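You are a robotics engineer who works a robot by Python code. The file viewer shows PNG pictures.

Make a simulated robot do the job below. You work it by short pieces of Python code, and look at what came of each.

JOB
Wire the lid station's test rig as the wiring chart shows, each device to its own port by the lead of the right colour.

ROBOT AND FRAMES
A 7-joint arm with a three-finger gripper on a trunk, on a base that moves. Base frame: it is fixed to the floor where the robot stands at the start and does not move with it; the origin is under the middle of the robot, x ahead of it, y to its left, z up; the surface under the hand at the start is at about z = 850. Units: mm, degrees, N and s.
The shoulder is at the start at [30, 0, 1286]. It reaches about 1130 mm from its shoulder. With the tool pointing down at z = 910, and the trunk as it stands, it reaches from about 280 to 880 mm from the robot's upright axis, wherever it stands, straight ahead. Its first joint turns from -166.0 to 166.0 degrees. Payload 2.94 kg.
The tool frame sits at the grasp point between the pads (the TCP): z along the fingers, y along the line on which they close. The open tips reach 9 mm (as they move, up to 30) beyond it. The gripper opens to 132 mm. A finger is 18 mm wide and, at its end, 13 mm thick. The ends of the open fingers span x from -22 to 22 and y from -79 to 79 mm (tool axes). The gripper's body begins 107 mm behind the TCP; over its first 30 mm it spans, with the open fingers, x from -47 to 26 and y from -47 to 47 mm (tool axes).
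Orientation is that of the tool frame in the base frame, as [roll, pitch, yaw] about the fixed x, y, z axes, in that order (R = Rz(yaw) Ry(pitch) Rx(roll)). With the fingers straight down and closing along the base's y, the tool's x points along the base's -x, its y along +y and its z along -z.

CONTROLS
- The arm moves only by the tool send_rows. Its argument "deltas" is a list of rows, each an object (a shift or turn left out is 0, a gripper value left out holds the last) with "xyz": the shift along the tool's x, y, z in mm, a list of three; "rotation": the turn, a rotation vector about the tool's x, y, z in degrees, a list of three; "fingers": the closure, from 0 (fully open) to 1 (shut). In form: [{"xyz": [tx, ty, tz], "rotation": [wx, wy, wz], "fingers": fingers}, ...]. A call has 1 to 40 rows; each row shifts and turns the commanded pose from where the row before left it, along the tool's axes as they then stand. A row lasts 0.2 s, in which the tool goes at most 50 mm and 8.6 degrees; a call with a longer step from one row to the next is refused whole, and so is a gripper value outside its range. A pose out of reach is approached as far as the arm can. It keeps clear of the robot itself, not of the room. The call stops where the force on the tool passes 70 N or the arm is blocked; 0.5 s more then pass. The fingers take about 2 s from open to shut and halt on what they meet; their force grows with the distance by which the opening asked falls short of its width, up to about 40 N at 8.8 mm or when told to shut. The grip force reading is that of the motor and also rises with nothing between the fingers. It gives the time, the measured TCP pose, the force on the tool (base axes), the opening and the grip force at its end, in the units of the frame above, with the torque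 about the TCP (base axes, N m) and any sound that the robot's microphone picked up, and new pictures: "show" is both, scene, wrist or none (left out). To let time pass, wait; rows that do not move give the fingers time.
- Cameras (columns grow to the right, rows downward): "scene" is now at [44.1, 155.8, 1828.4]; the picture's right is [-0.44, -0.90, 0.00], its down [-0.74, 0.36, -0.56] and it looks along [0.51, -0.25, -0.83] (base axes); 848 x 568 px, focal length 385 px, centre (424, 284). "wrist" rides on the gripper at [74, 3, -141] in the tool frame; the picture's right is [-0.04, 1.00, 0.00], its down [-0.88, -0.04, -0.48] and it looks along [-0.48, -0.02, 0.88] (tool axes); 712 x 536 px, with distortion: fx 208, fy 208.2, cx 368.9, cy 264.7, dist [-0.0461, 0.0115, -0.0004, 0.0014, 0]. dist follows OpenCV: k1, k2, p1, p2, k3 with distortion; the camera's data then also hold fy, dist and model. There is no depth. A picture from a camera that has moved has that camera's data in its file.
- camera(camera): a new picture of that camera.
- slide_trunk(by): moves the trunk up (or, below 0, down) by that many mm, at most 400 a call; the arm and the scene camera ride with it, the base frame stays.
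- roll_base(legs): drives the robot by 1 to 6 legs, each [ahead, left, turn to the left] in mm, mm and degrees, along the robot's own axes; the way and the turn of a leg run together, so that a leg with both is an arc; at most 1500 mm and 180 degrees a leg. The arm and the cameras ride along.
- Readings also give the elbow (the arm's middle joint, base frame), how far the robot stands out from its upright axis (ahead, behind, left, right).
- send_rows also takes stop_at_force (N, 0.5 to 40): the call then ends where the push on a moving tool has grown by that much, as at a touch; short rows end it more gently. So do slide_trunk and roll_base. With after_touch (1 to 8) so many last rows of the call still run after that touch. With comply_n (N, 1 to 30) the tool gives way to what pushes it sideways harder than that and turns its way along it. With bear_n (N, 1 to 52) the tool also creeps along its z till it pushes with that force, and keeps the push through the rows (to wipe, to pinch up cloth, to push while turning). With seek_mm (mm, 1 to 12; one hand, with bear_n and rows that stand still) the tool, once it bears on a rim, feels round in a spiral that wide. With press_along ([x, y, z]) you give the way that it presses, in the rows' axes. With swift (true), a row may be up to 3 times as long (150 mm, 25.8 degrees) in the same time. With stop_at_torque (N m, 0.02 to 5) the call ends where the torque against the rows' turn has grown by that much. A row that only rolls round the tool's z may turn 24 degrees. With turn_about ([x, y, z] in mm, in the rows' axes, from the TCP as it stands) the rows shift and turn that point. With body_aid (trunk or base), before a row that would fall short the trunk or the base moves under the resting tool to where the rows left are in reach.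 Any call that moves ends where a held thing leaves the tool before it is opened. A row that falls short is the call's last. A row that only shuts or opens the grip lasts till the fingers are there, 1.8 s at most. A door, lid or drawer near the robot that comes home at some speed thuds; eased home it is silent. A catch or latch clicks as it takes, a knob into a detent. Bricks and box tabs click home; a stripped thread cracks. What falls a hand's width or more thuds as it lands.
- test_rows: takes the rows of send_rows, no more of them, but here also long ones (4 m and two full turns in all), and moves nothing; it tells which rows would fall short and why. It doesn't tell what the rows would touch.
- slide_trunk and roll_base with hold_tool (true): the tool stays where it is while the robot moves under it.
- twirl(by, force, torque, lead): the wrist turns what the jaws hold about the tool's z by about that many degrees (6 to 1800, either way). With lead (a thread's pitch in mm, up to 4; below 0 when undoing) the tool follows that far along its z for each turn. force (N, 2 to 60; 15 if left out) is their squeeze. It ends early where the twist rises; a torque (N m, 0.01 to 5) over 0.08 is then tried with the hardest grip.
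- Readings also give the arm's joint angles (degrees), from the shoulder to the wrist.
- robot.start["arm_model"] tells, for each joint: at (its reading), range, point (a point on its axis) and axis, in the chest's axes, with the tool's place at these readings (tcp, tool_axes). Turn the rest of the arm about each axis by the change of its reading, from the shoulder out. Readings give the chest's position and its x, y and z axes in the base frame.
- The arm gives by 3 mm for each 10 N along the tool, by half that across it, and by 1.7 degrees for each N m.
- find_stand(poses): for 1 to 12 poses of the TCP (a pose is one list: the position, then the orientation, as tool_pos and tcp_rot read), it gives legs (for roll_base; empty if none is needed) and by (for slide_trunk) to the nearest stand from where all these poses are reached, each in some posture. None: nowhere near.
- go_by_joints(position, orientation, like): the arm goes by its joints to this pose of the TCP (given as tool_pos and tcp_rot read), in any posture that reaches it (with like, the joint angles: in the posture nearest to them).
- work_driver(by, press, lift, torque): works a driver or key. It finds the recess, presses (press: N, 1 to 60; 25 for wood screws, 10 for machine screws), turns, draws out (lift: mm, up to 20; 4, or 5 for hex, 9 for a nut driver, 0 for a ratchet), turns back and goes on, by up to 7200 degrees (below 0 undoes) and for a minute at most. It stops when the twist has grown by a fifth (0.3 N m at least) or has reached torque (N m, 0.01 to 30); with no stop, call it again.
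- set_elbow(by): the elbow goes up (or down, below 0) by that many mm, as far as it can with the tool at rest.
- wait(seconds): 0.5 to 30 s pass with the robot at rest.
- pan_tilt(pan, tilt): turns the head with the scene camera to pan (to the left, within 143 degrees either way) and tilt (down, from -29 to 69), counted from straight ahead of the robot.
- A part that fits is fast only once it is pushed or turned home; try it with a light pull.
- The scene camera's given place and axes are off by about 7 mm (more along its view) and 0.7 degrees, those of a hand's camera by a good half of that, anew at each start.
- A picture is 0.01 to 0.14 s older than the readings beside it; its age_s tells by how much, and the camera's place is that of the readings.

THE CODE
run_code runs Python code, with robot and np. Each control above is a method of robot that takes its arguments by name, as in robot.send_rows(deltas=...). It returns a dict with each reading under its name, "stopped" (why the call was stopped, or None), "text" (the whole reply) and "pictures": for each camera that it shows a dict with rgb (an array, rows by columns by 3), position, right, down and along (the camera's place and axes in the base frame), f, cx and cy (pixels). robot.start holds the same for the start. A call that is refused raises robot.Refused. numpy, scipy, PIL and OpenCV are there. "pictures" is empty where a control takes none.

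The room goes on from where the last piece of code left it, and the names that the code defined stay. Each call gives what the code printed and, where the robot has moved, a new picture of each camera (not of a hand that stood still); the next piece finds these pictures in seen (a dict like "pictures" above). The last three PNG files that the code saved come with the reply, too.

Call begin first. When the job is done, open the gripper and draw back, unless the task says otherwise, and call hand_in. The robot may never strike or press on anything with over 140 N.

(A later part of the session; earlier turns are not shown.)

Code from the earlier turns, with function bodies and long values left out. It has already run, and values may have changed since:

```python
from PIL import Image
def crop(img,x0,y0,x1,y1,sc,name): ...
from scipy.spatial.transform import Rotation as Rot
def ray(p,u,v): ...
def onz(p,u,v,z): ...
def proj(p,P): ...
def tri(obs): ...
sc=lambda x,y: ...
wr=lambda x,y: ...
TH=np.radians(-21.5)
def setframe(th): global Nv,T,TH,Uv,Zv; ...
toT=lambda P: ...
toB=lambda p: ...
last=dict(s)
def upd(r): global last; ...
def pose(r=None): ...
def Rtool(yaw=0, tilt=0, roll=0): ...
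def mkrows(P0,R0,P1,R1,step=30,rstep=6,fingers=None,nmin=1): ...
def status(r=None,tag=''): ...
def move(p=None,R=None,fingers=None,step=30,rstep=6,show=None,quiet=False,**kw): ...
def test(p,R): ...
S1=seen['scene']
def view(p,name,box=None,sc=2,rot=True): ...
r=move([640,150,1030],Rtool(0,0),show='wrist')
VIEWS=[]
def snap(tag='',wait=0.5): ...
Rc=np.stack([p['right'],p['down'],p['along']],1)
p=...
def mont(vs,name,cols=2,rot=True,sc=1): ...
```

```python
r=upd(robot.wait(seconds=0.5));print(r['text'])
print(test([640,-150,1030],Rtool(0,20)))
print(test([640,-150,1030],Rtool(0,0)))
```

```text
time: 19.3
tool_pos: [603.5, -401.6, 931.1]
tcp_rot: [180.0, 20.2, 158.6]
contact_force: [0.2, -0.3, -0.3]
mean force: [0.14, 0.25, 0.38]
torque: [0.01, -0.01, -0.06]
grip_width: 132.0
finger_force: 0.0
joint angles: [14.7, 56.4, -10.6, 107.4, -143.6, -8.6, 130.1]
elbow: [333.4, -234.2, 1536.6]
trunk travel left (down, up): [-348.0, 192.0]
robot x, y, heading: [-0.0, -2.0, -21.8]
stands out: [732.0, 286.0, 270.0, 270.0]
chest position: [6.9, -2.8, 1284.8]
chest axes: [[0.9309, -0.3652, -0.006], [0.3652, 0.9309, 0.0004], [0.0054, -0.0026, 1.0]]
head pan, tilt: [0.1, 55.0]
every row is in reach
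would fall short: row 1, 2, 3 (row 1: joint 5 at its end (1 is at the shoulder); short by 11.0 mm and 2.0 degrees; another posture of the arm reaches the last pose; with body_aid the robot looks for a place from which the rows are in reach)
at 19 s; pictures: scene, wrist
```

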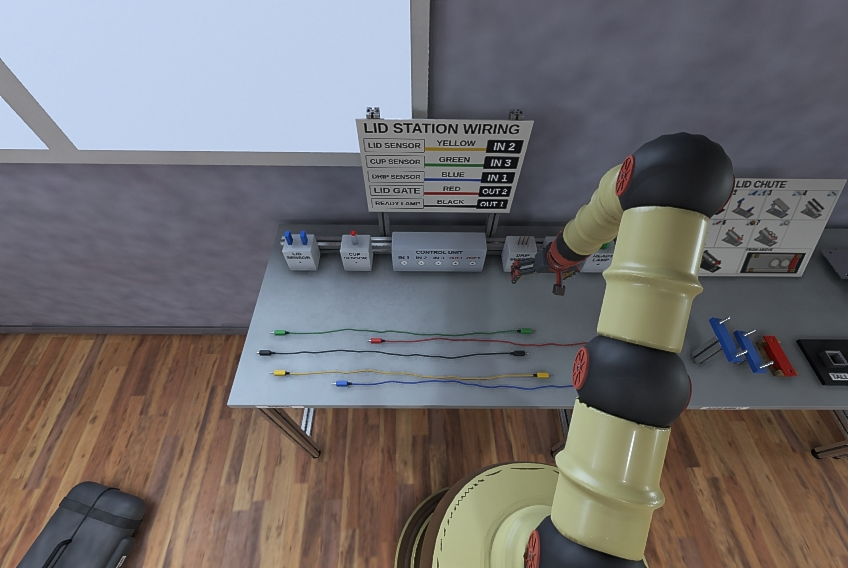

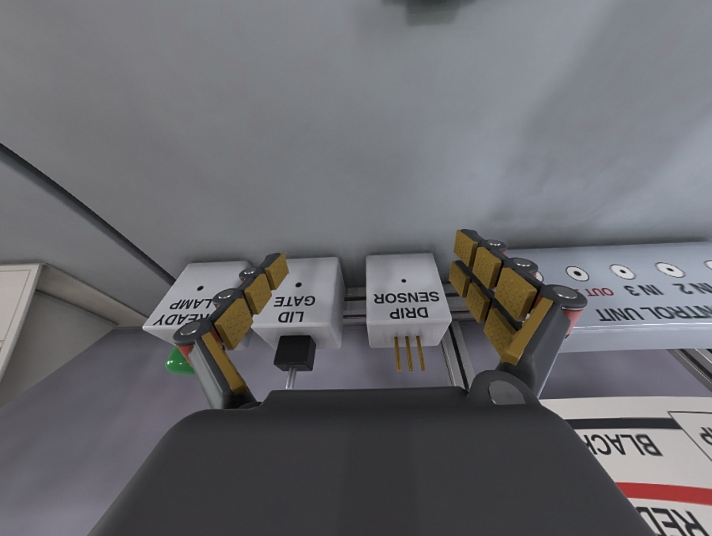

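```python
def eul(R): return [float(a) for a in Rot.from_matrix(R).as_euler('xyz',degrees=True)]
print(test([600,-150,1080],Rtool(0,35)))
move([640,-150,1030],Rtool(0,20));print(last['joint angles'])
print(test([580,-120,1100],Rtool(0,30)))
if 'every' in test([580,-120,1100],Rtool(0,30)): move([580,-120,1100],Rtool(0,30))
print(last['joint angles'])
r=upd(robot.go_by_joints(position=[float(a) for a in toB([580,-100,1150])],orientation=eul(Rtool(0,0)),like=[10,15,20,95,0,50,-10]));status();print(last['joint angles'])
r=upd(robot.slide_trunk(by=-150,hold_tool=True));status();print(last['text'])
```

```text
every row is in reach
 t 20.7 T [ 638.85 -148.71 1028.4 ] yaw/roll/tilt [ 0.13  0.09 20.4 ] F [ 0.33 -0.3  -0.3 ] w 132.0 gf 0.0 stop None 
[16.3, 40.8, -9.9, 120.4, -147.2, -10.5, 132.3]
every row is in reach
 t 22.1 T [ 580.74 -118.5  1102.3 ] yaw/roll/tilt [-0.1  -0.17 29.6 ] F [ 0.74  0.29 -0.9 ] w 132.0 gf 0.1 stop None 
[16.0, 18.4, 6.4, 127.6, -80.7, -7.8, 66.7]
 t 25.4 T [ 579.96 -100.97 1150.3 ] yaw/roll/tilt [ 0.1 -0.1 -0.1] F [ 0.54 -0.    0.7 ] w 132.0 gf 0.1 stop None 
[10.5, 26.1, -5.3, 110.8, -0.1, 48.2, -10.4]
 t 28.3 T [ 580.72 -100.45 1149.4 ] yaw/roll/tilt [ 0.1 -0.2 -0.1] F [ 0.01  1.08 -0.1 ] w 132.0 gf 0.0 stop None 
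time: 28.3
tool_pos: [503.5, -306.3, 1149.4]
tcp_rot: [-179.8, -0.1, 158.6]
contact_force: [0.4, 1.0, -0.1]
torque: [-0.01, 0.02, -0.04]
grip_width: 132.0
finger_force: 0.0
joint angles: [10.5, 20.9, -11.5, 103.5, -0.1, 67.0, -10.5]
elbow: [159.5, -93.1, 1546.2]
trunk travel left (down, up): [-183.0, 357.0]
robot x, y, heading: [-0.0, -2.0, -21.8]
stands out: [633.0, 286.0, 271.0, 270.0]
chest position: [4.0, -0.8, 1119.9]
chest axes: [[0.9309, -0.3652, -0.0044], [0.3652, 0.9309, -0.0002], [0.0041, -0.0014, 1.0]]
head pan, tilt: [0.1, 55.0]
at 28 s; pictures: scene, wrist
```

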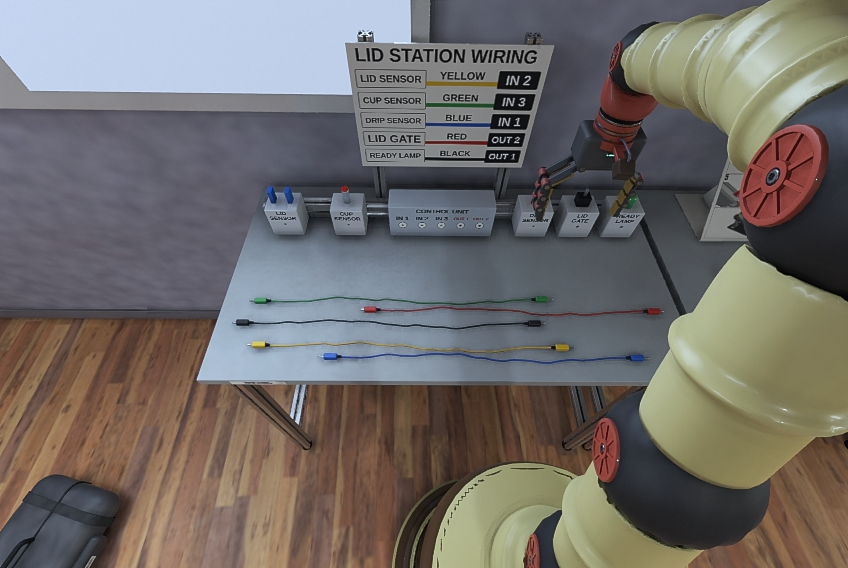

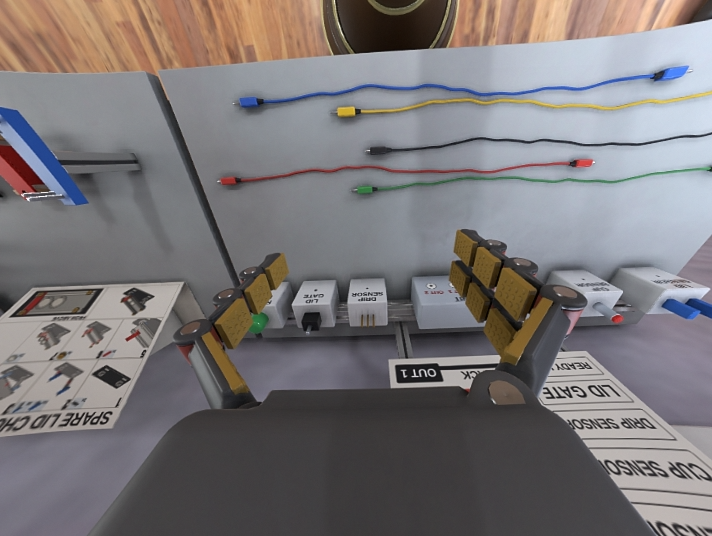

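```python
n0=len(VIEWS)
for i,(p_,y_,t_) in enumerate([([690,-130,940],-35,5),([690,20,950],45,5),([690,260,950],-45,5),([710,350,920],0,10),([690,420,920],35,10),([700,150,910],0,10)]):
    tt=test(p_,Rtool(y_,t_))
    if 'every row' not in tt: print(p_,tt); continue
    move(p_,Rtool(y_,t_));p=snap('d%d'%i);print(last['joint angles'])
mont(VIEWS[n0:n0+4],'a.png');mont(VIEWS[n0+4:],'b.png')
```

```text
t 30.9 T [ 690.37 -129.7   937.9 ] yaw/roll/tilt [-35.08   0.3    4.6 ] F [1.53 0.49 0.4 ] w 132.0 gf 0.1 stop None 
[10.7, 39.2, -3.1, 95.0, -2.3, 44.2, 26.1]
 t 35.4 T [690.65  21.31 952.7 ] yaw/roll/tilt [44.96 -0.4   5.1 ] F [ 0.28  0.65 -0.8 ] w 132.0 gf 0.1 stop None 
[-0.3, 36.1, -1.1, 95.6, 4.7, 45.2, -47.8]
 t 39.6 T [689.02 259.81 949.8 ] yaw/roll/tilt [-45.33  -0.3    4.9 ] F [-0.52 -0.31  0.1 ] w 132.0 gf 0.0 stop None 
[-23.2, 42.7, -1.3, 83.7, -5.8, 53.1, 71.8]
 t 42.1 T [710.93 349.9  919.9 ] yaw/roll/tilt [0.2 0.  9.9] F [-0.17 -0.39  0.1 ] w 132.0 gf 0.1 stop None 
[-28.8, 47.1, -0.2, 78.8, -6.6, 45.3, 33.0]
 t 44.3 T [688.38 420.23 919.1 ] yaw/roll/tilt [34.95 -0.3  10.1 ] F [-0.07  1.26  0.6 ] w 132.0 gf 0.1 stop None 
[-32.3, 48.3, -0.1, 76.1, 0.3, 45.1, -2.8]
 t 47.3 T [702.19 150.53 909.2 ] yaw/roll/tilt [ 0.35  0.3  10.  ] F [0.08 0.89 0.5 ] w 132.0 gf 0.0 stop None 
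[-13.3, 35.7, 6.9, 92.0, -3.8, 35.1, 16.0]
at 48 s; pictures: scene, wrist, a.png, b.png
```

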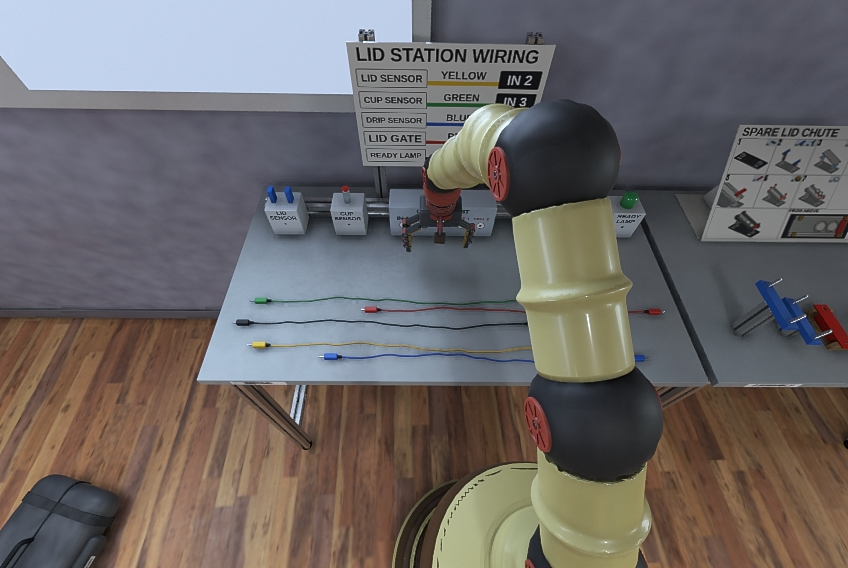

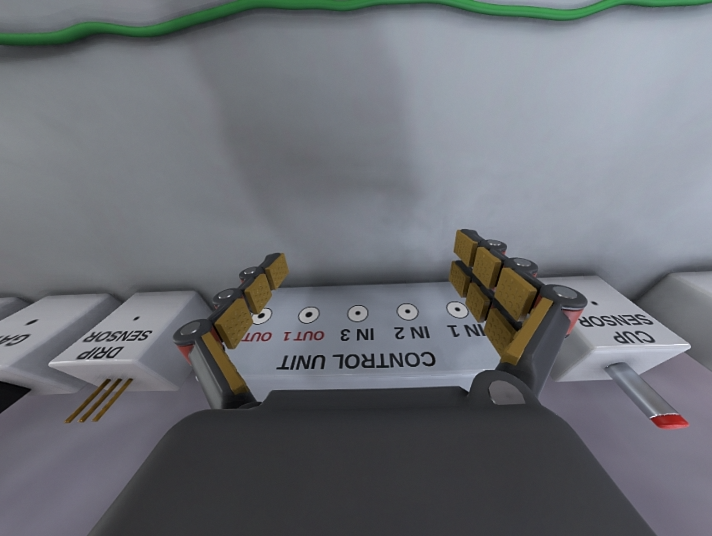

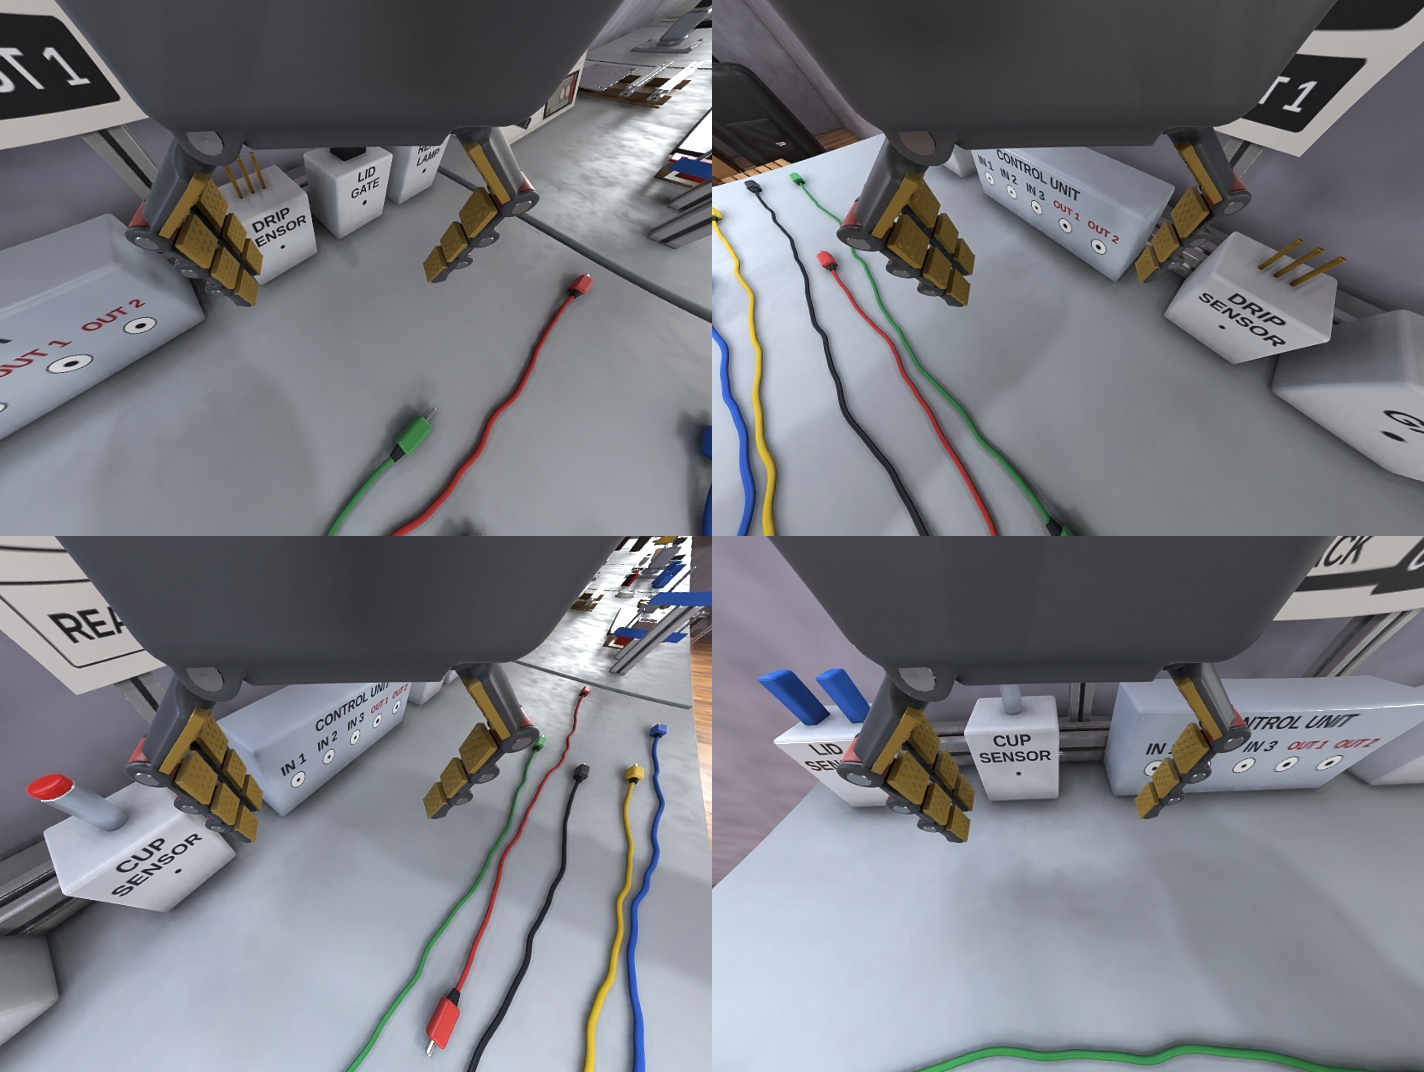

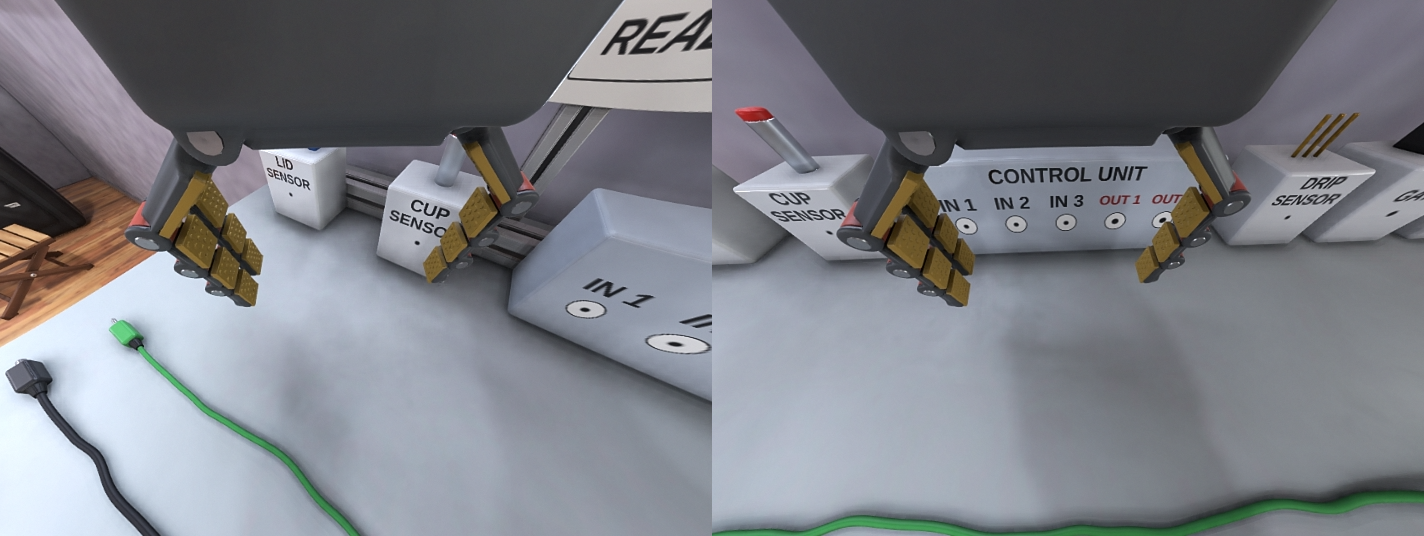

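```python
from scipy.optimize import least_squares
from scipy import ndimage as ndi
def blob(p,u,v,rad=4):
    g=np.asarray(p['rgb']).astype(float).mean(2)
    gs=ndi.gaussian_filter(g,0.8)
    u0,v0=int(round(u)),int(round(v))
    sub=gs[v0-2:v0+3,u0-2:u0+3];j,i=np.unravel_index(sub.argmin(),sub.shape);u0+=i-2;v0+=j-2
    sub=g[v0-rad:v0+rad+1,u0-rad:u0+rad+1]
    bg=np.percentile(sub,75);mn=sub.min();th=bg-0.25*(bg-mn)
    lab,n=ndi.label(sub<th);m=lab==lab[rad,rad]
    w=np.clip(th-sub,0,None)*m
    yy,xx=np.mgrid[-rad:rad+1,-rad:rad+1]
    return u0+(w*xx).sum()/w.sum(),v0+(w*yy).sum()/w.sum(),bg-mn,m.sum()
fl=lambda x,y:(711-x%712,535-y%536)
h2=lambda x,y:(711.5-x/2,535.5-y/2)
raw={0:{'in1':h2(568,475),'in2':h2(631,473),'in3':h2(695,470),'o1':h2(758,468),'o2':h2(819,466),'gate':h2(1113,458),'lamp':h2(1240,453),'lid':h2(189,492)},
1:{'in2':h2(604,469),'in3':h2(708,466),'o1':h2(810,462),'cup':h2(211,487),'drip':h2(1166,453),'gate':h2(1382,445)},
2:{'in2':h2(610,529),'in3':h2(707,526),'o1':h2(802,521),'cup':h2(243,546),'drip':h2(1133,509),'gate':h2(1326,501)},
3:{'in1':fl(111,268),'in2':fl(157,267),'o2':fl(295,260),'gate':fl(521,251),'lamp':fl(611,247)},
4:{'in2':fl(754,265),'in3':fl(800,264),'o1':fl(847,262),'drip':fl(1020,255),'gate':fl(1125,251)},
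5:{'o1':fl(70,364),'o2':fl(140,325),'drip':fl(283,246),'gate':fl(361,204),'lamp':fl(424,171)},
6:{'in1':fl(990,178),'in2':fl(1011,191),'in3':fl(1036,208),'o1':fl(1065,226),'o2':fl(1098,246),'drip':fl(1221,327),'gate':fl(1393,436)},
7:{'cup':fl(178,871),'in1':fl(298,779),'in2':fl(329,756),'in3':fl(355,737),'o1':fl(378,720),'o2':fl(397,707)},
8:{'cup':fl(1018,773),'in3':fl(1244,765),'o1':fl(1287,764),'o2':fl(1329,762)},
9:{'lid':fl(296,199),'cup':fl(417,243),'in1':fl(585,310),'in2':fl(678,343)},
10:{'cup':fl(829,232),'in1':fl(967,226),'in2':fl(1016,224),'in3':fl(1066,222),'o1':fl(1114,220),'drip':fl(1287,217),'gate':fl(1392,213)}}
OBS=[]
for i,d in raw.items():
    for k,(u,v) in d.items():
        b=blob(VIEWS[i],u,v); OBS.append((i,k,b[0],b[1]))
names=['lid','cup','in1','in2','in3','o1','o2','drip','gate','lamp']
tc0=np.mean([v['R'].T@(v['position']-v['P']) for v in VIEWS],0)
Rc0=Rot.from_matrix([v['R'].T@np.stack([v['right'],v['down'],v['along']],1) for v in VIEWS]).mean().as_matrix()
print(tc0,np.std([v['R'].T@(v['position']-v['P']) for v in VIEWS],0))
def cam(v,x):
    # corrected camera: given pose composed with a fixed correction
    Rg=np.stack([v['right'],v['down'],v['along']],1)
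    Rt=Rg@Rc0.T
    R=Rg@Rot.from_rotvec(np.radians(x[3:6])).as_matrix()
    q=dict(v);q['position']=np.array(v['position'])+Rt@x[:3];q['right'],q['down'],q['along']=R.T
    if len(x)>6: q['cx']=v['cx']+x[6];q['cy']=v['cy']+x[7]
    return q
X0=np.array([tri([(VIEWS[i],u,v) for i,k,u,v in OBS if k==n])[0] for n in names])
def res(x,nc):
    X=x[nc:].reshape(-1,3);cs=[cam(v,x[:nc]) for v in VIEWS[:11]]
    return np.concatenate([proj(cs[i],X[names.index(k)])[0]-[u,v] for i,k,u,v in OBS])
for nc in (6,8):
    o=least_squares(res,np.r_[np.zeros(nc),X0.ravel()],args=(nc,),loss='soft_l1',f_scale=0.4)
    print(nc,o.x[:nc],'rms',np.sqrt(np.mean(o.fun**2)))
    cov=np.linalg.inv(o.jac.T@o.jac)*np.mean(o.fun**2);print('sd',np.sqrt(np.diag(cov))[:nc+9])
    for n,X in zip(names,o.x[nc:].reshape(-1,3)): print(n,toT(X))
    globals()['fit%d'%nc]=o
rr=o.fun.reshape(-1,2)
for i in range(11): print(i,np.round([r_ for r_,ob in zip(rr,OBS) if ob[0]==i],1).tolist())
```

```text
[  73.42    2.59 -140.93] [0.73 0.42 0.62]
6 [ 0.35  1.06  1.8  -0.03 -0.21  0.17] rms 1.0683680089257732
sd [ 1.2   0.83  1.83  0.23  0.12  0.1  15.76  6.78  7.06  1.42  0.9   1.82  1.02  0.89  1.89]
lid [761.01 523.52 914.2 ]
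cup [778.29 385.02 894.86]
in1 [779.42 238.97 893.99]
in2 [778.84 186.9  894.54]
in3 [779.18 134.99 894.74]
o1 [780.16  82.57 894.14]
o2 [779.97  30.34 894.74]
drip [ 780.49 -115.59  894.38]
gate [ 780.58 -235.17  894.57]
lamp [ 779.6  -352.89  896.1 ]
8 [ 0.41  1.32  1.84  0.04 -0.21  0.16  0.21 -0.34] rms 1.067351985868318
sd [ 1.26  1.68  1.85  0.42  0.12  0.1   1.22  1.96 15.67  6.73  7.11  1.51  0.93  1.84  1.04  0.9   1.94]
lid [761.31 523.82 913.93]
cup [778.37 385.08 894.83]
in1 [779.46 238.97 893.98]
in2 [778.86 186.9  894.55]
in3 [779.22 135.   894.75]
o1 [780.14  82.61 894.21]
o2 [779.99  30.37 894.76]
drip [ 780.53 -115.59  894.38]
gate [ 780.76 -235.39  894.46]
lamp [ 779.62 -352.85  896.15]
0 [[0.2, -0.0], [0.1, -0.1], [0.2, -0.2], [-0.1, -0.0], [-0.3, 0.1], [-0.6, -0.0], [-1.1, -0.2], [-0.4, -0.9]]
1 [[-0.2, 0.4], [0.0, 0.8], [-0.1, 0.9], [-0.0, 0.5], [0.3, 1.0], [0.2, 1.2]]
2 [[-0.6, -0.4], [-0.4, -0.2], [-0.4, -0.3], [-1.0, -0.0], [0.1, -0.3], [0.5, -0.4]]
3 [[-0.3, -0.5], [0.5, -0.4], [-0.3, -0.1], [0.6, -0.4], [0.5, -0.0]]
4 [[-0.2, 0.2], [-0.0, 0.3], [-0.9, 0.3], [0.1, 0.2], [0.7, 0.1]]
5 [[0.4, -0.3], [0.2, 0.0], [-0.2, 0.0], [0.1, -0.1], [-0.1, 0.0]]
6 [[0.7, 0.0], [1.1, 0.2], [1.0, 0.2], [0.3, -0.1], [0.2, 0.1], [0.3, -0.2], [-0.0, -0.4]]
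7 [[-0.2, -0.1], [-0.1, 0.2], [-0.4, 0.3], [-0.3, 0.7], [-0.0, 0.7], [-0.2, 0.9]]
8 [[0.3, -1.5], [0.5, -1.5], [1.1, -1.5], [0.2, -1.1]]
9 [[0.1, 10.4], [-0.4, 0.4], [-0.1, 0.9], [-0.0, 0.8]]
10 [[1.5, -0.2], [0.0, -0.4], [0.0, -0.4], [-0.1, -0.0], [-0.5, -0.1], [-0.9, 0.1], [-0.9, 0.0]]
at 48 s; pictures: none, as the robot has not moved
```

```python
OBS=[o_ for o_ in OBS if not(o_[0]==9 and o_[1]=='lid')]
b=blob(VIEWS[9],*fl(297,199)); 
view(VIEWS[9],'a.png',(370,300,460,390),8)
for v in VIEWS:
    Rg=np.stack([v['right'],v['down'],v['along']],1)
    print(v['R'].T@(v['position']-v['P'])-tc0, np.degrees(Rot.from_matrix(v['R'].T@Rg@Rc0.T).as_rotvec()))
def camT(v):
    q=dict(v);q['position']=v['P']+v['R']@tc0;q['right'],q['down'],q['along']=(v['R']@Rc0).T;return q
for nm,VV in (('given',VIEWS[:11]),('tcp',[camT(v) for v in VIEWS[:11]])):
    def res(x,nc):
        X=x[nc:].reshape(-1,3);cs=[cam(v,x[:nc]) for v in VV]
        return np.concatenate([proj(cs[i],X[names.index(k)])[0]-[u,v] for i,k,u,v in OBS if k!='lid'])
    o=least_squares(res,np.r_[np.zeros(6),X0.ravel()],args=(6,));print(nm,o.x[:6],np.sqrt(np.mean(o.fun**2)))
def res2(x):
    X=x[6:36].reshape(-1,3);E=x[36:].reshape(-1,6);cs=[cam(v,x[:6]+e) for v,e in zip(VIEWS[:11],E)]
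    r1=np.concatenate([proj(cs[i],X[names.index(k)])[0]-[u,v] for i,k,u,v in OBS])/0.15
    return np.r_[r1,(E[:,:3]/0.5).ravel(),(E[:,3:]/0.12).ravel(),x[:3]/2.5,x[3:6]/0.3,(toT(X[0])[2]-894.5)/0.5]
o=least_squares(res2,np.r_[np.zeros(6),X0.ravel(),np.zeros(66)])
cov=np.linalg.inv(o.jac.T@o.jac);print(o.x[:6],np.sqrt(np.diag(cov))[:6]);print('pix rms',0.15*np.sqrt(np.mean(o.fun[:2*len(OBS)]**2)))
print(o.x[36:].reshape(-1,6))
for n,X in zip(names,o.x[6:36].reshape(-1,3)): print(n,toT(X))
CAL=o.x[:6].copy();SOCKB={n:X for n,X in zip(names,o.x[6:36].reshape(-1,3))}
```

```text
[-1.34 -0.45  0.55] [-0.01  0.1  -0.01]
[ 0.87 -0.07 -0.37] [-0.09 -0.01  0.01]
[ 0.49  0.59 -1.16] [0.05 0.14 0.03]
[ 0.17 -0.47 -0.9 ] [ 0.11 -0.05  0.03]
[0.44 0.48 0.06] [-0.    0.1  -0.06]
[-0.38  0.44 -0.37] [-0.05 -0.06  0.02]
[ 1.26 -0.38  0.82] [ 0.15  0.05 -0.02]
[-0.79  0.31  0.59] [-0.22  0.03 -0.07]
[-0.17 -0.28 -0.06] [-0.03 -0.2  -0.  ]
[ 0.15 -0.55  0.23] [-0.04 -0.04  0.04]
[-0.69  0.38  0.61] [ 0.13 -0.07  0.03]
given [ 0.53  1.03  1.85 -0.05 -0.19  0.18] 0.5135353937688905
tcp [ 0.13  1.83 -0.37  0.21 -0.03  0.09] 0.3634587294943303
[ 0.53  0.69  2.9   0.02 -0.14  0.17] [0.48 0.49 1.06 0.1  0.08 0.07]
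pix rms 0.0563025038337866
[[ 0.26  0.34 -0.49 -0.04 -0.06  0.04]
 [-0.88 -0.04  0.22 -0.12 -0.02 -0.05]
 [-0.08 -0.39  0.63  0.06 -0.05  0.06]
 [ 0.13  0.17  0.37  0.07  0.01  0.04]
 [-0.41  0.33  0.7   0.01 -0.03  0.07]
 [-0.   -0.38 -0.21  0.03  0.05 -0.02]
 [ 0.2   0.71 -0.59  0.    0.05  0.04]
 [-0.05 -0.2  -0.37 -0.11 -0.02 -0.08]
 [ 0.54  0.34  0.46  0.16  0.01  0.02]
 [-0.26 -0.49  0.01 -0.07  0.   -0.07]
 [ 0.58 -0.37 -0.6   0.01  0.05 -0.02]]
lid [777.41 553.25 894.5 ]
cup [778.69 385.01 893.43]
in1 [779.35 238.95 893.02]
in2 [779.31 186.71 893.25]
in3 [779.51 134.74 893.22]
o1 [779.83  82.67 893.13]
o2 [779.91  30.73 893.08]
drip [ 780.58 -115.67  892.84]
gate [ 780.93 -235.81  892.71]
lamp [ 781.01 -355.34  893.03]
at 48 s; pictures: a.png
```

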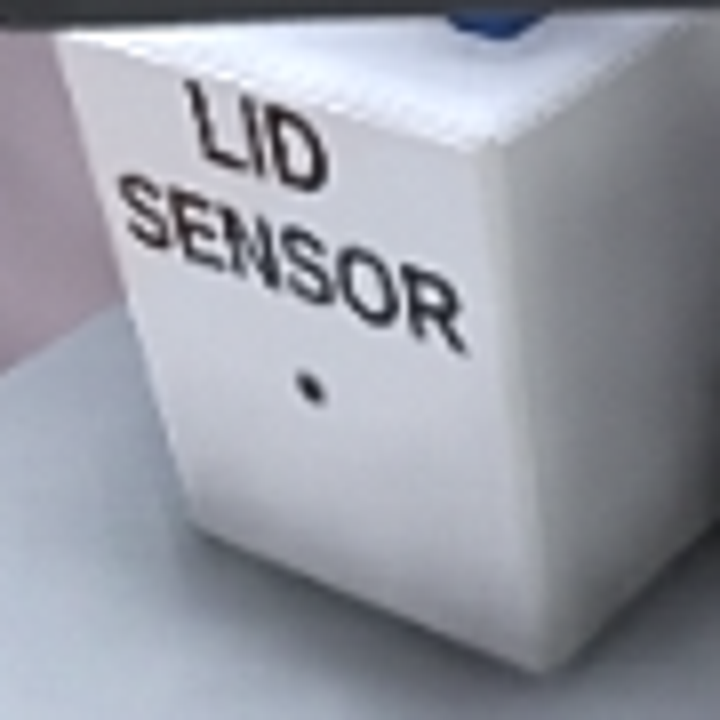

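```python
def avgv(v):
    Rg=np.stack([v['right'],v['down'],v['along']],1)@Rc0.T
    Pg=np.array(v['position'])-Rg@tc0
    R=Rot.from_matrix([Rg,v['R']]).mean().as_matrix()
    C=0.5*(np.array(v['position'])+v['P']+v['R']@tc0)
    q=dict(v);q['position']=C;q['right'],q['down'],q['along']=(R@Rc0).T;q['R']=R;q['P']=C-R@tc0;return q
OBS.append((9,'lid',*blob(VIEWS[9],370+(720-310)/8-.5,300+(720-388)/8-.5)[:2]))
AV=[avgv(v) for v in VIEWS[:11]]
def res2(x):
    X=x[6:36].reshape(-1,3);E=x[36:].reshape(-1,6);cs=[cam(v,x[:6]+e) for v,e in zip(AV,E)]
    r1=np.concatenate([proj(cs[i],X[names.index(k)])[0]-[u,v] for i,k,u,v in OBS])/0.1
    return np.r_[r1,(E[:,:3]/0.35).ravel(),(E[:,3:]/0.08).ravel(),x[:3]/2.5,x[3:6]/0.3]
o=least_squares(res2,np.r_[np.zeros(6),np.array([SOCKB[n] for n in names]).ravel(),np.zeros(66)])
cov=np.linalg.inv(o.jac.T@o.jac);print(o.x[:6],np.sqrt(np.diag(cov))[:6]);print('pix rms',0.1*np.sqrt(np.mean(o.fun[:2*len(OBS)]**2)),o.x[36:].reshape(-1,6).std(0))
CAL=o.x[:6].copy();SOCKB={n:X for n,X in zip(names,o.x[6:36].reshape(-1,3))}
A=np.array([toT(SOCKB[n]) for n in names]);sl=np.polyfit(A[:,1],A[:,0],1)[0];setframe(TH-np.arctan(sl));print(np.degrees(TH))
SOCK={n:toT(SOCKB[n]) for n in names}
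for n in names: print(n,SOCK[n])
C=lambda v:cam(avgv(v),CAL)
def toolcam(v):
    q=dict(v);q['position']=tc0+CAL[:3];q['right'],q['down'],q['along']=(Rc0@Rot.from_rotvec(np.radians(CAL[3:])).as_matrix()).T;return q
def grip(f,**kw):
    r=upd(robot.send_rows(deltas=[{'fingers':float(f)}],**kw));return r
move([660,150,960],Rtool(0,0))
grip(0.72);p=snap('f72');status();view(p,'a.png',(250,150,480,400),4)
grip(0.88);p=snap('f88');status();view(p,'b.png',(250,150,480,400),4)
r=robot.camera(camera='scene');view(r['pictures']['scene'],'c.png',(380,150,520,290),6,False)
```

```text
[ 0.62  1.04  1.86  0.05 -0.1   0.13] [0.34 0.34 0.77 0.07 0.06 0.05]
pix rms 0.05431283219076102 [0.27 0.3  0.33 0.06 0.03 0.05]
-21.217073452351666
lid [779.77 551.31 894.89]
cup [779.92 381.78 894.38]
in1 [780.05 235.74 893.92]
in2 [779.81 183.49 894.14]
in3 [779.82 131.51 894.1 ]
o1 [779.94  79.42 894.  ]
o2 [779.8   27.46 893.95]
drip [ 780.04 -119.06  893.56]
gate [ 780.04 -239.5   893.3 ]
lamp [ 779.65 -359.24  893.59]
 t 48.9 T [658.78 149.98 960.7 ] yaw/roll/tilt [-0.08 -0.    0.  ] F [-0.38  0.71  0.1 ] w 132.0 gf 0.0 stop None 
 t 51.2 T [658.72 149.85 961.2 ] yaw/roll/tilt [-0.08  0.2  -0.2 ] F [-0.08 -0.35  0.6 ] w 36.8 gf 0.0 stop None 
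 t 52.7 T [658.85 149.79 960.4 ] yaw/roll/tilt [-0.08  0.1  -0.2 ] F [ 1.11 -0.1  -0.6 ] w 16.1 gf 0.0 stop None
at 53 s; pictures: scene, wrist, a.png, b.png, c.png
```

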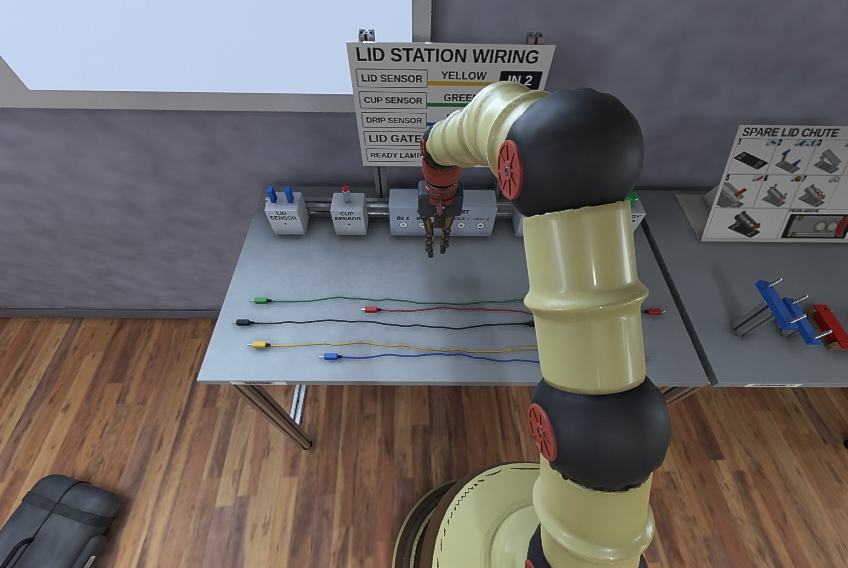

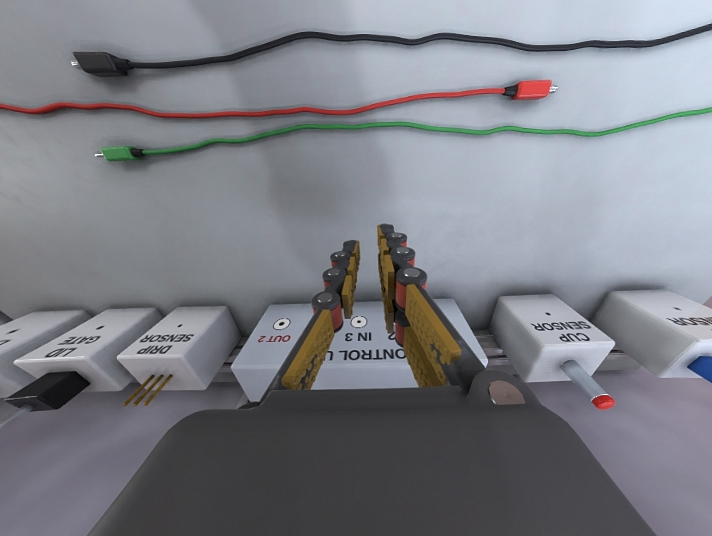

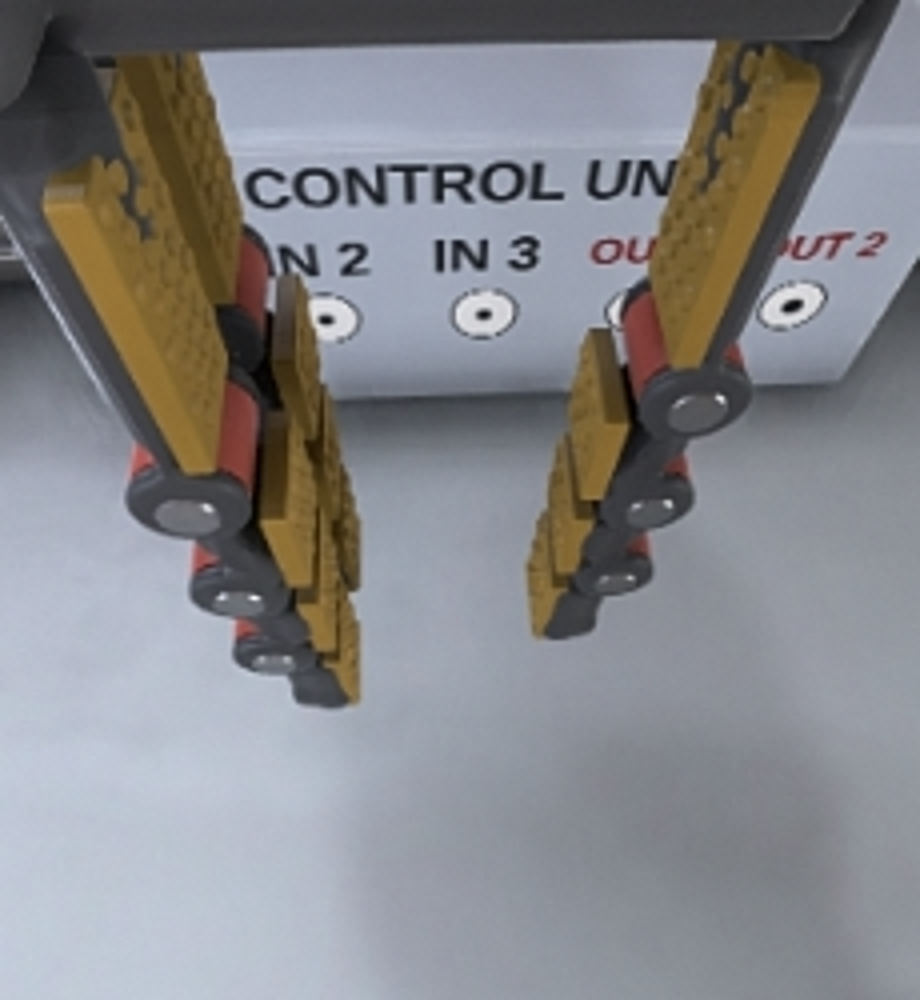

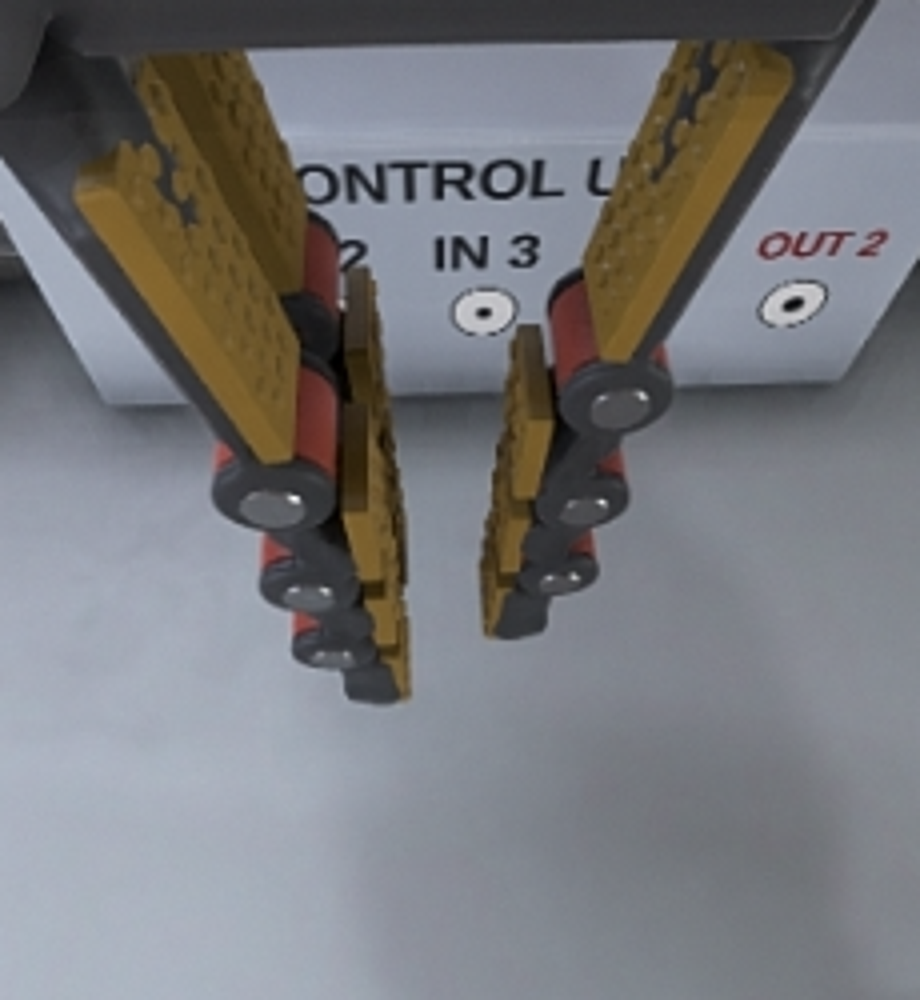

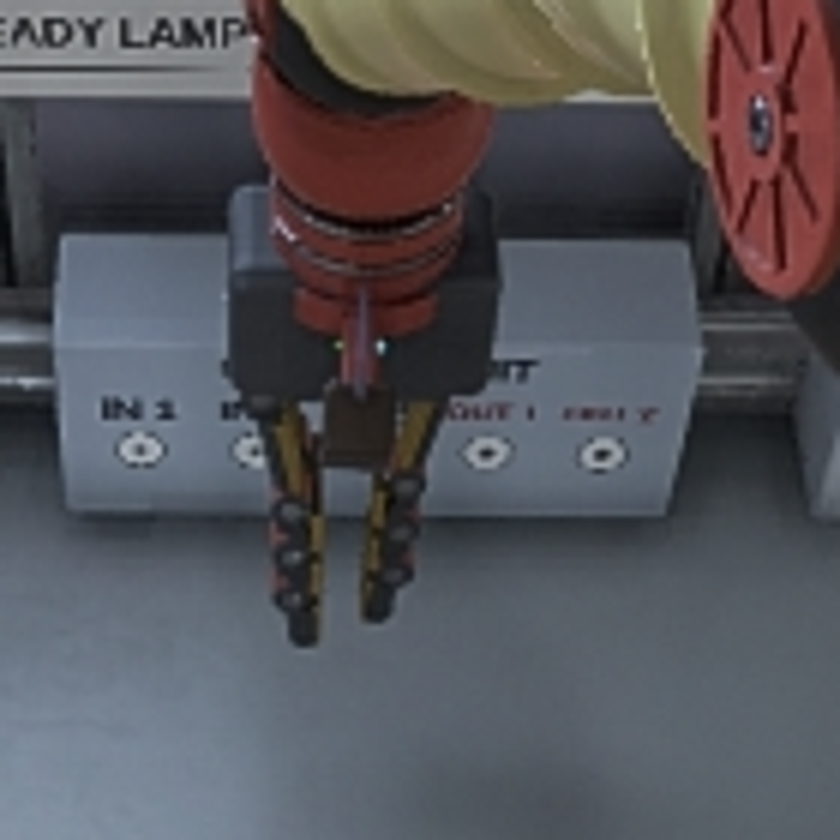

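```python
move([660,150,895],Rtool(0,0))
P0,R0=pose()
r=upd(robot.send_rows(deltas=[{'xyz':[0,0,1.0]}]*25,stop_at_force=3));status();print(r['text'])
r=upd(robot.wait(seconds=0.6));status();print(r['mean force'])
move([660,150,950],Rtool(0,0),fingers=0.7)
```

```text
t 53.7 T [660.2  151.28 896.1 ] yaw/roll/tilt [ 0.02 -0.1  -0.  ] F [-0.03  1.17 -0.9 ] w 16.1 gf 0.0 stop None 
 t 57.9 T [660.54 149.59 878.9 ] yaw/roll/tilt [ 0.02 -0.1   0.1 ] F [-1.01  0.68  0.1 ] w 16.1 gf 0.1 stop stopped in row 19: the force on the tool changed by as much as was asked; the commanded pose now lies on the row's line, as far along as the tool got 
time: 57.9
tool_pos: [669.9, -99.6, 878.9]
tcp_rot: [-179.9, 0.1, 158.8]
contact_force: [-0.7, 1.0, 0.1]
torque: [-0.02, 0.01, 0.0]
grip_width: 16.1
finger_force: 0.1
joint angles: [-13.5, 37.8, 8.1, 90.7, 0.1, 43.0, 13.2]
elbow: [353.2, -57.7, 1425.2]
joints allow a turn about the tool's z of: [160.0, -180.0]
trunk travel left (down, up): [-185.0, 355.0]
robot x, y, heading: [-0.0, -2.0, -21.8]
stands out: [719.0, 286.0, 274.0, 270.0]
chest position: [6.2, -0.0, 1120.4]
chest axes: [[0.9309, -0.3652, -0.0057], [0.3652, 0.9309, -0.0022], [0.0061, 0.0, 1.0]]
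head pan, tilt: [0.1, 55.0]
stopped in row 19: the force on the tool changed by as much as was asked; the commanded pose now lies on the row's line, as far along as the tool got
 t 58.5 T [660.54 149.59 879.  ] yaw/roll/tilt [ 0.02 -0.1   0.1 ] F [-0.92  0.72  0.  ] w 16.1 gf 0.1 stop None 
[-0.08, -0.18, 0.08]
 t 59.7 T [659.95 150.   949.9 ] yaw/roll/tilt [ 0.02 -0.1   0.1 ] F [-0.17  0.15  0.  ] w 40.2 gf 0.0 stop None
at 60 s; pictures: scene, wrist
```

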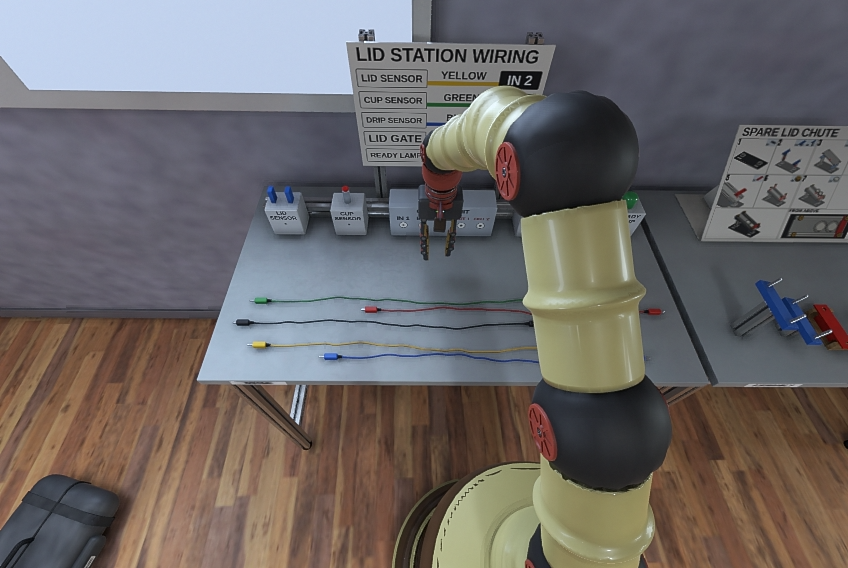

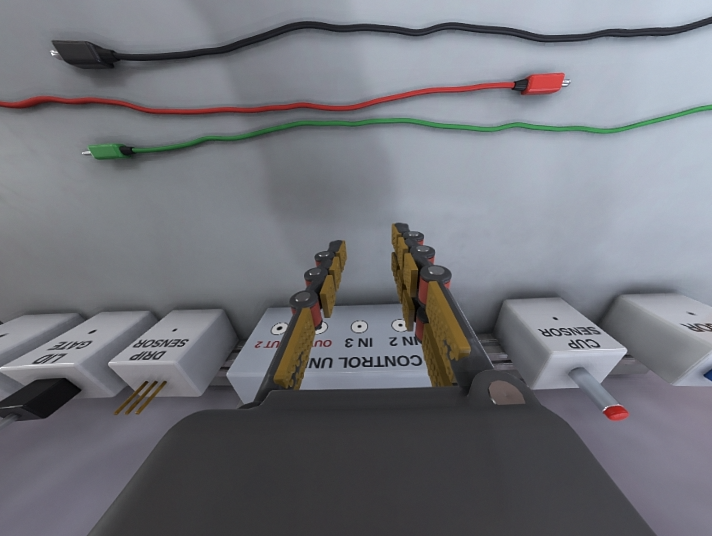

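```python
g=toT(onz(C(snap('x',0)),104,151,858));print(g)
move([640,-95,915],Rtool(0,0));pa=snap('g1')
move([540,-95,912],Rtool(0,15),fingers=0.3);pb=snap('g2')
move([g[0],g[1]+10,920],Rtool(-90,0),fingers=0.7);pc=snap('g3');print(last['joint angles'])
def zoom(p,PT,name,half=45,sc=10):
    u,v=proj(C(p),toB(PT))[0];u=int(u);v=int(v);box=(u-half,v-half,u+half,v+half);view(p,name,box,sc);p['zb']=(box,sc);return box
def uz(p,x,y):
    (x0,y0,x1,y1),sc=p['zb'];return x1-x/sc-.5,y1-y/sc-.5
zoom(pa,g,'a.png');zoom(pb,g,'b.png');zoom(pc,g,'c.png')
```

```text
[ 568.52 -116.39  858.  ]
 t 62.7 T [639.61 -94.64 914.1 ] yaw/roll/tilt [ 0.02 -0.1  -0.  ] F [0.03 0.76 0.  ] w 40.2 gf 0.1 stop None 
 t 64.5 T [540.69 -93.24 912.3 ] yaw/roll/tilt [ 0.04  0.1  15.  ] F [ 0.33 -0.3   0.1 ] w 92.9 gf 0.0 stop None 
 t 68.6 T [ 570.17 -107.54  919.9 ] yaw/roll/tilt [-90.38  -0.3   -0.2 ] F [0.02 0.22 0.4 ] w 39.8 gf 0.0 stop None 
[11.2, 22.3, 14.1, 104.1, 0.3, 39.6, 78.7]
at 69 s; pictures: scene, wrist, a.png, b.png, c.png
```

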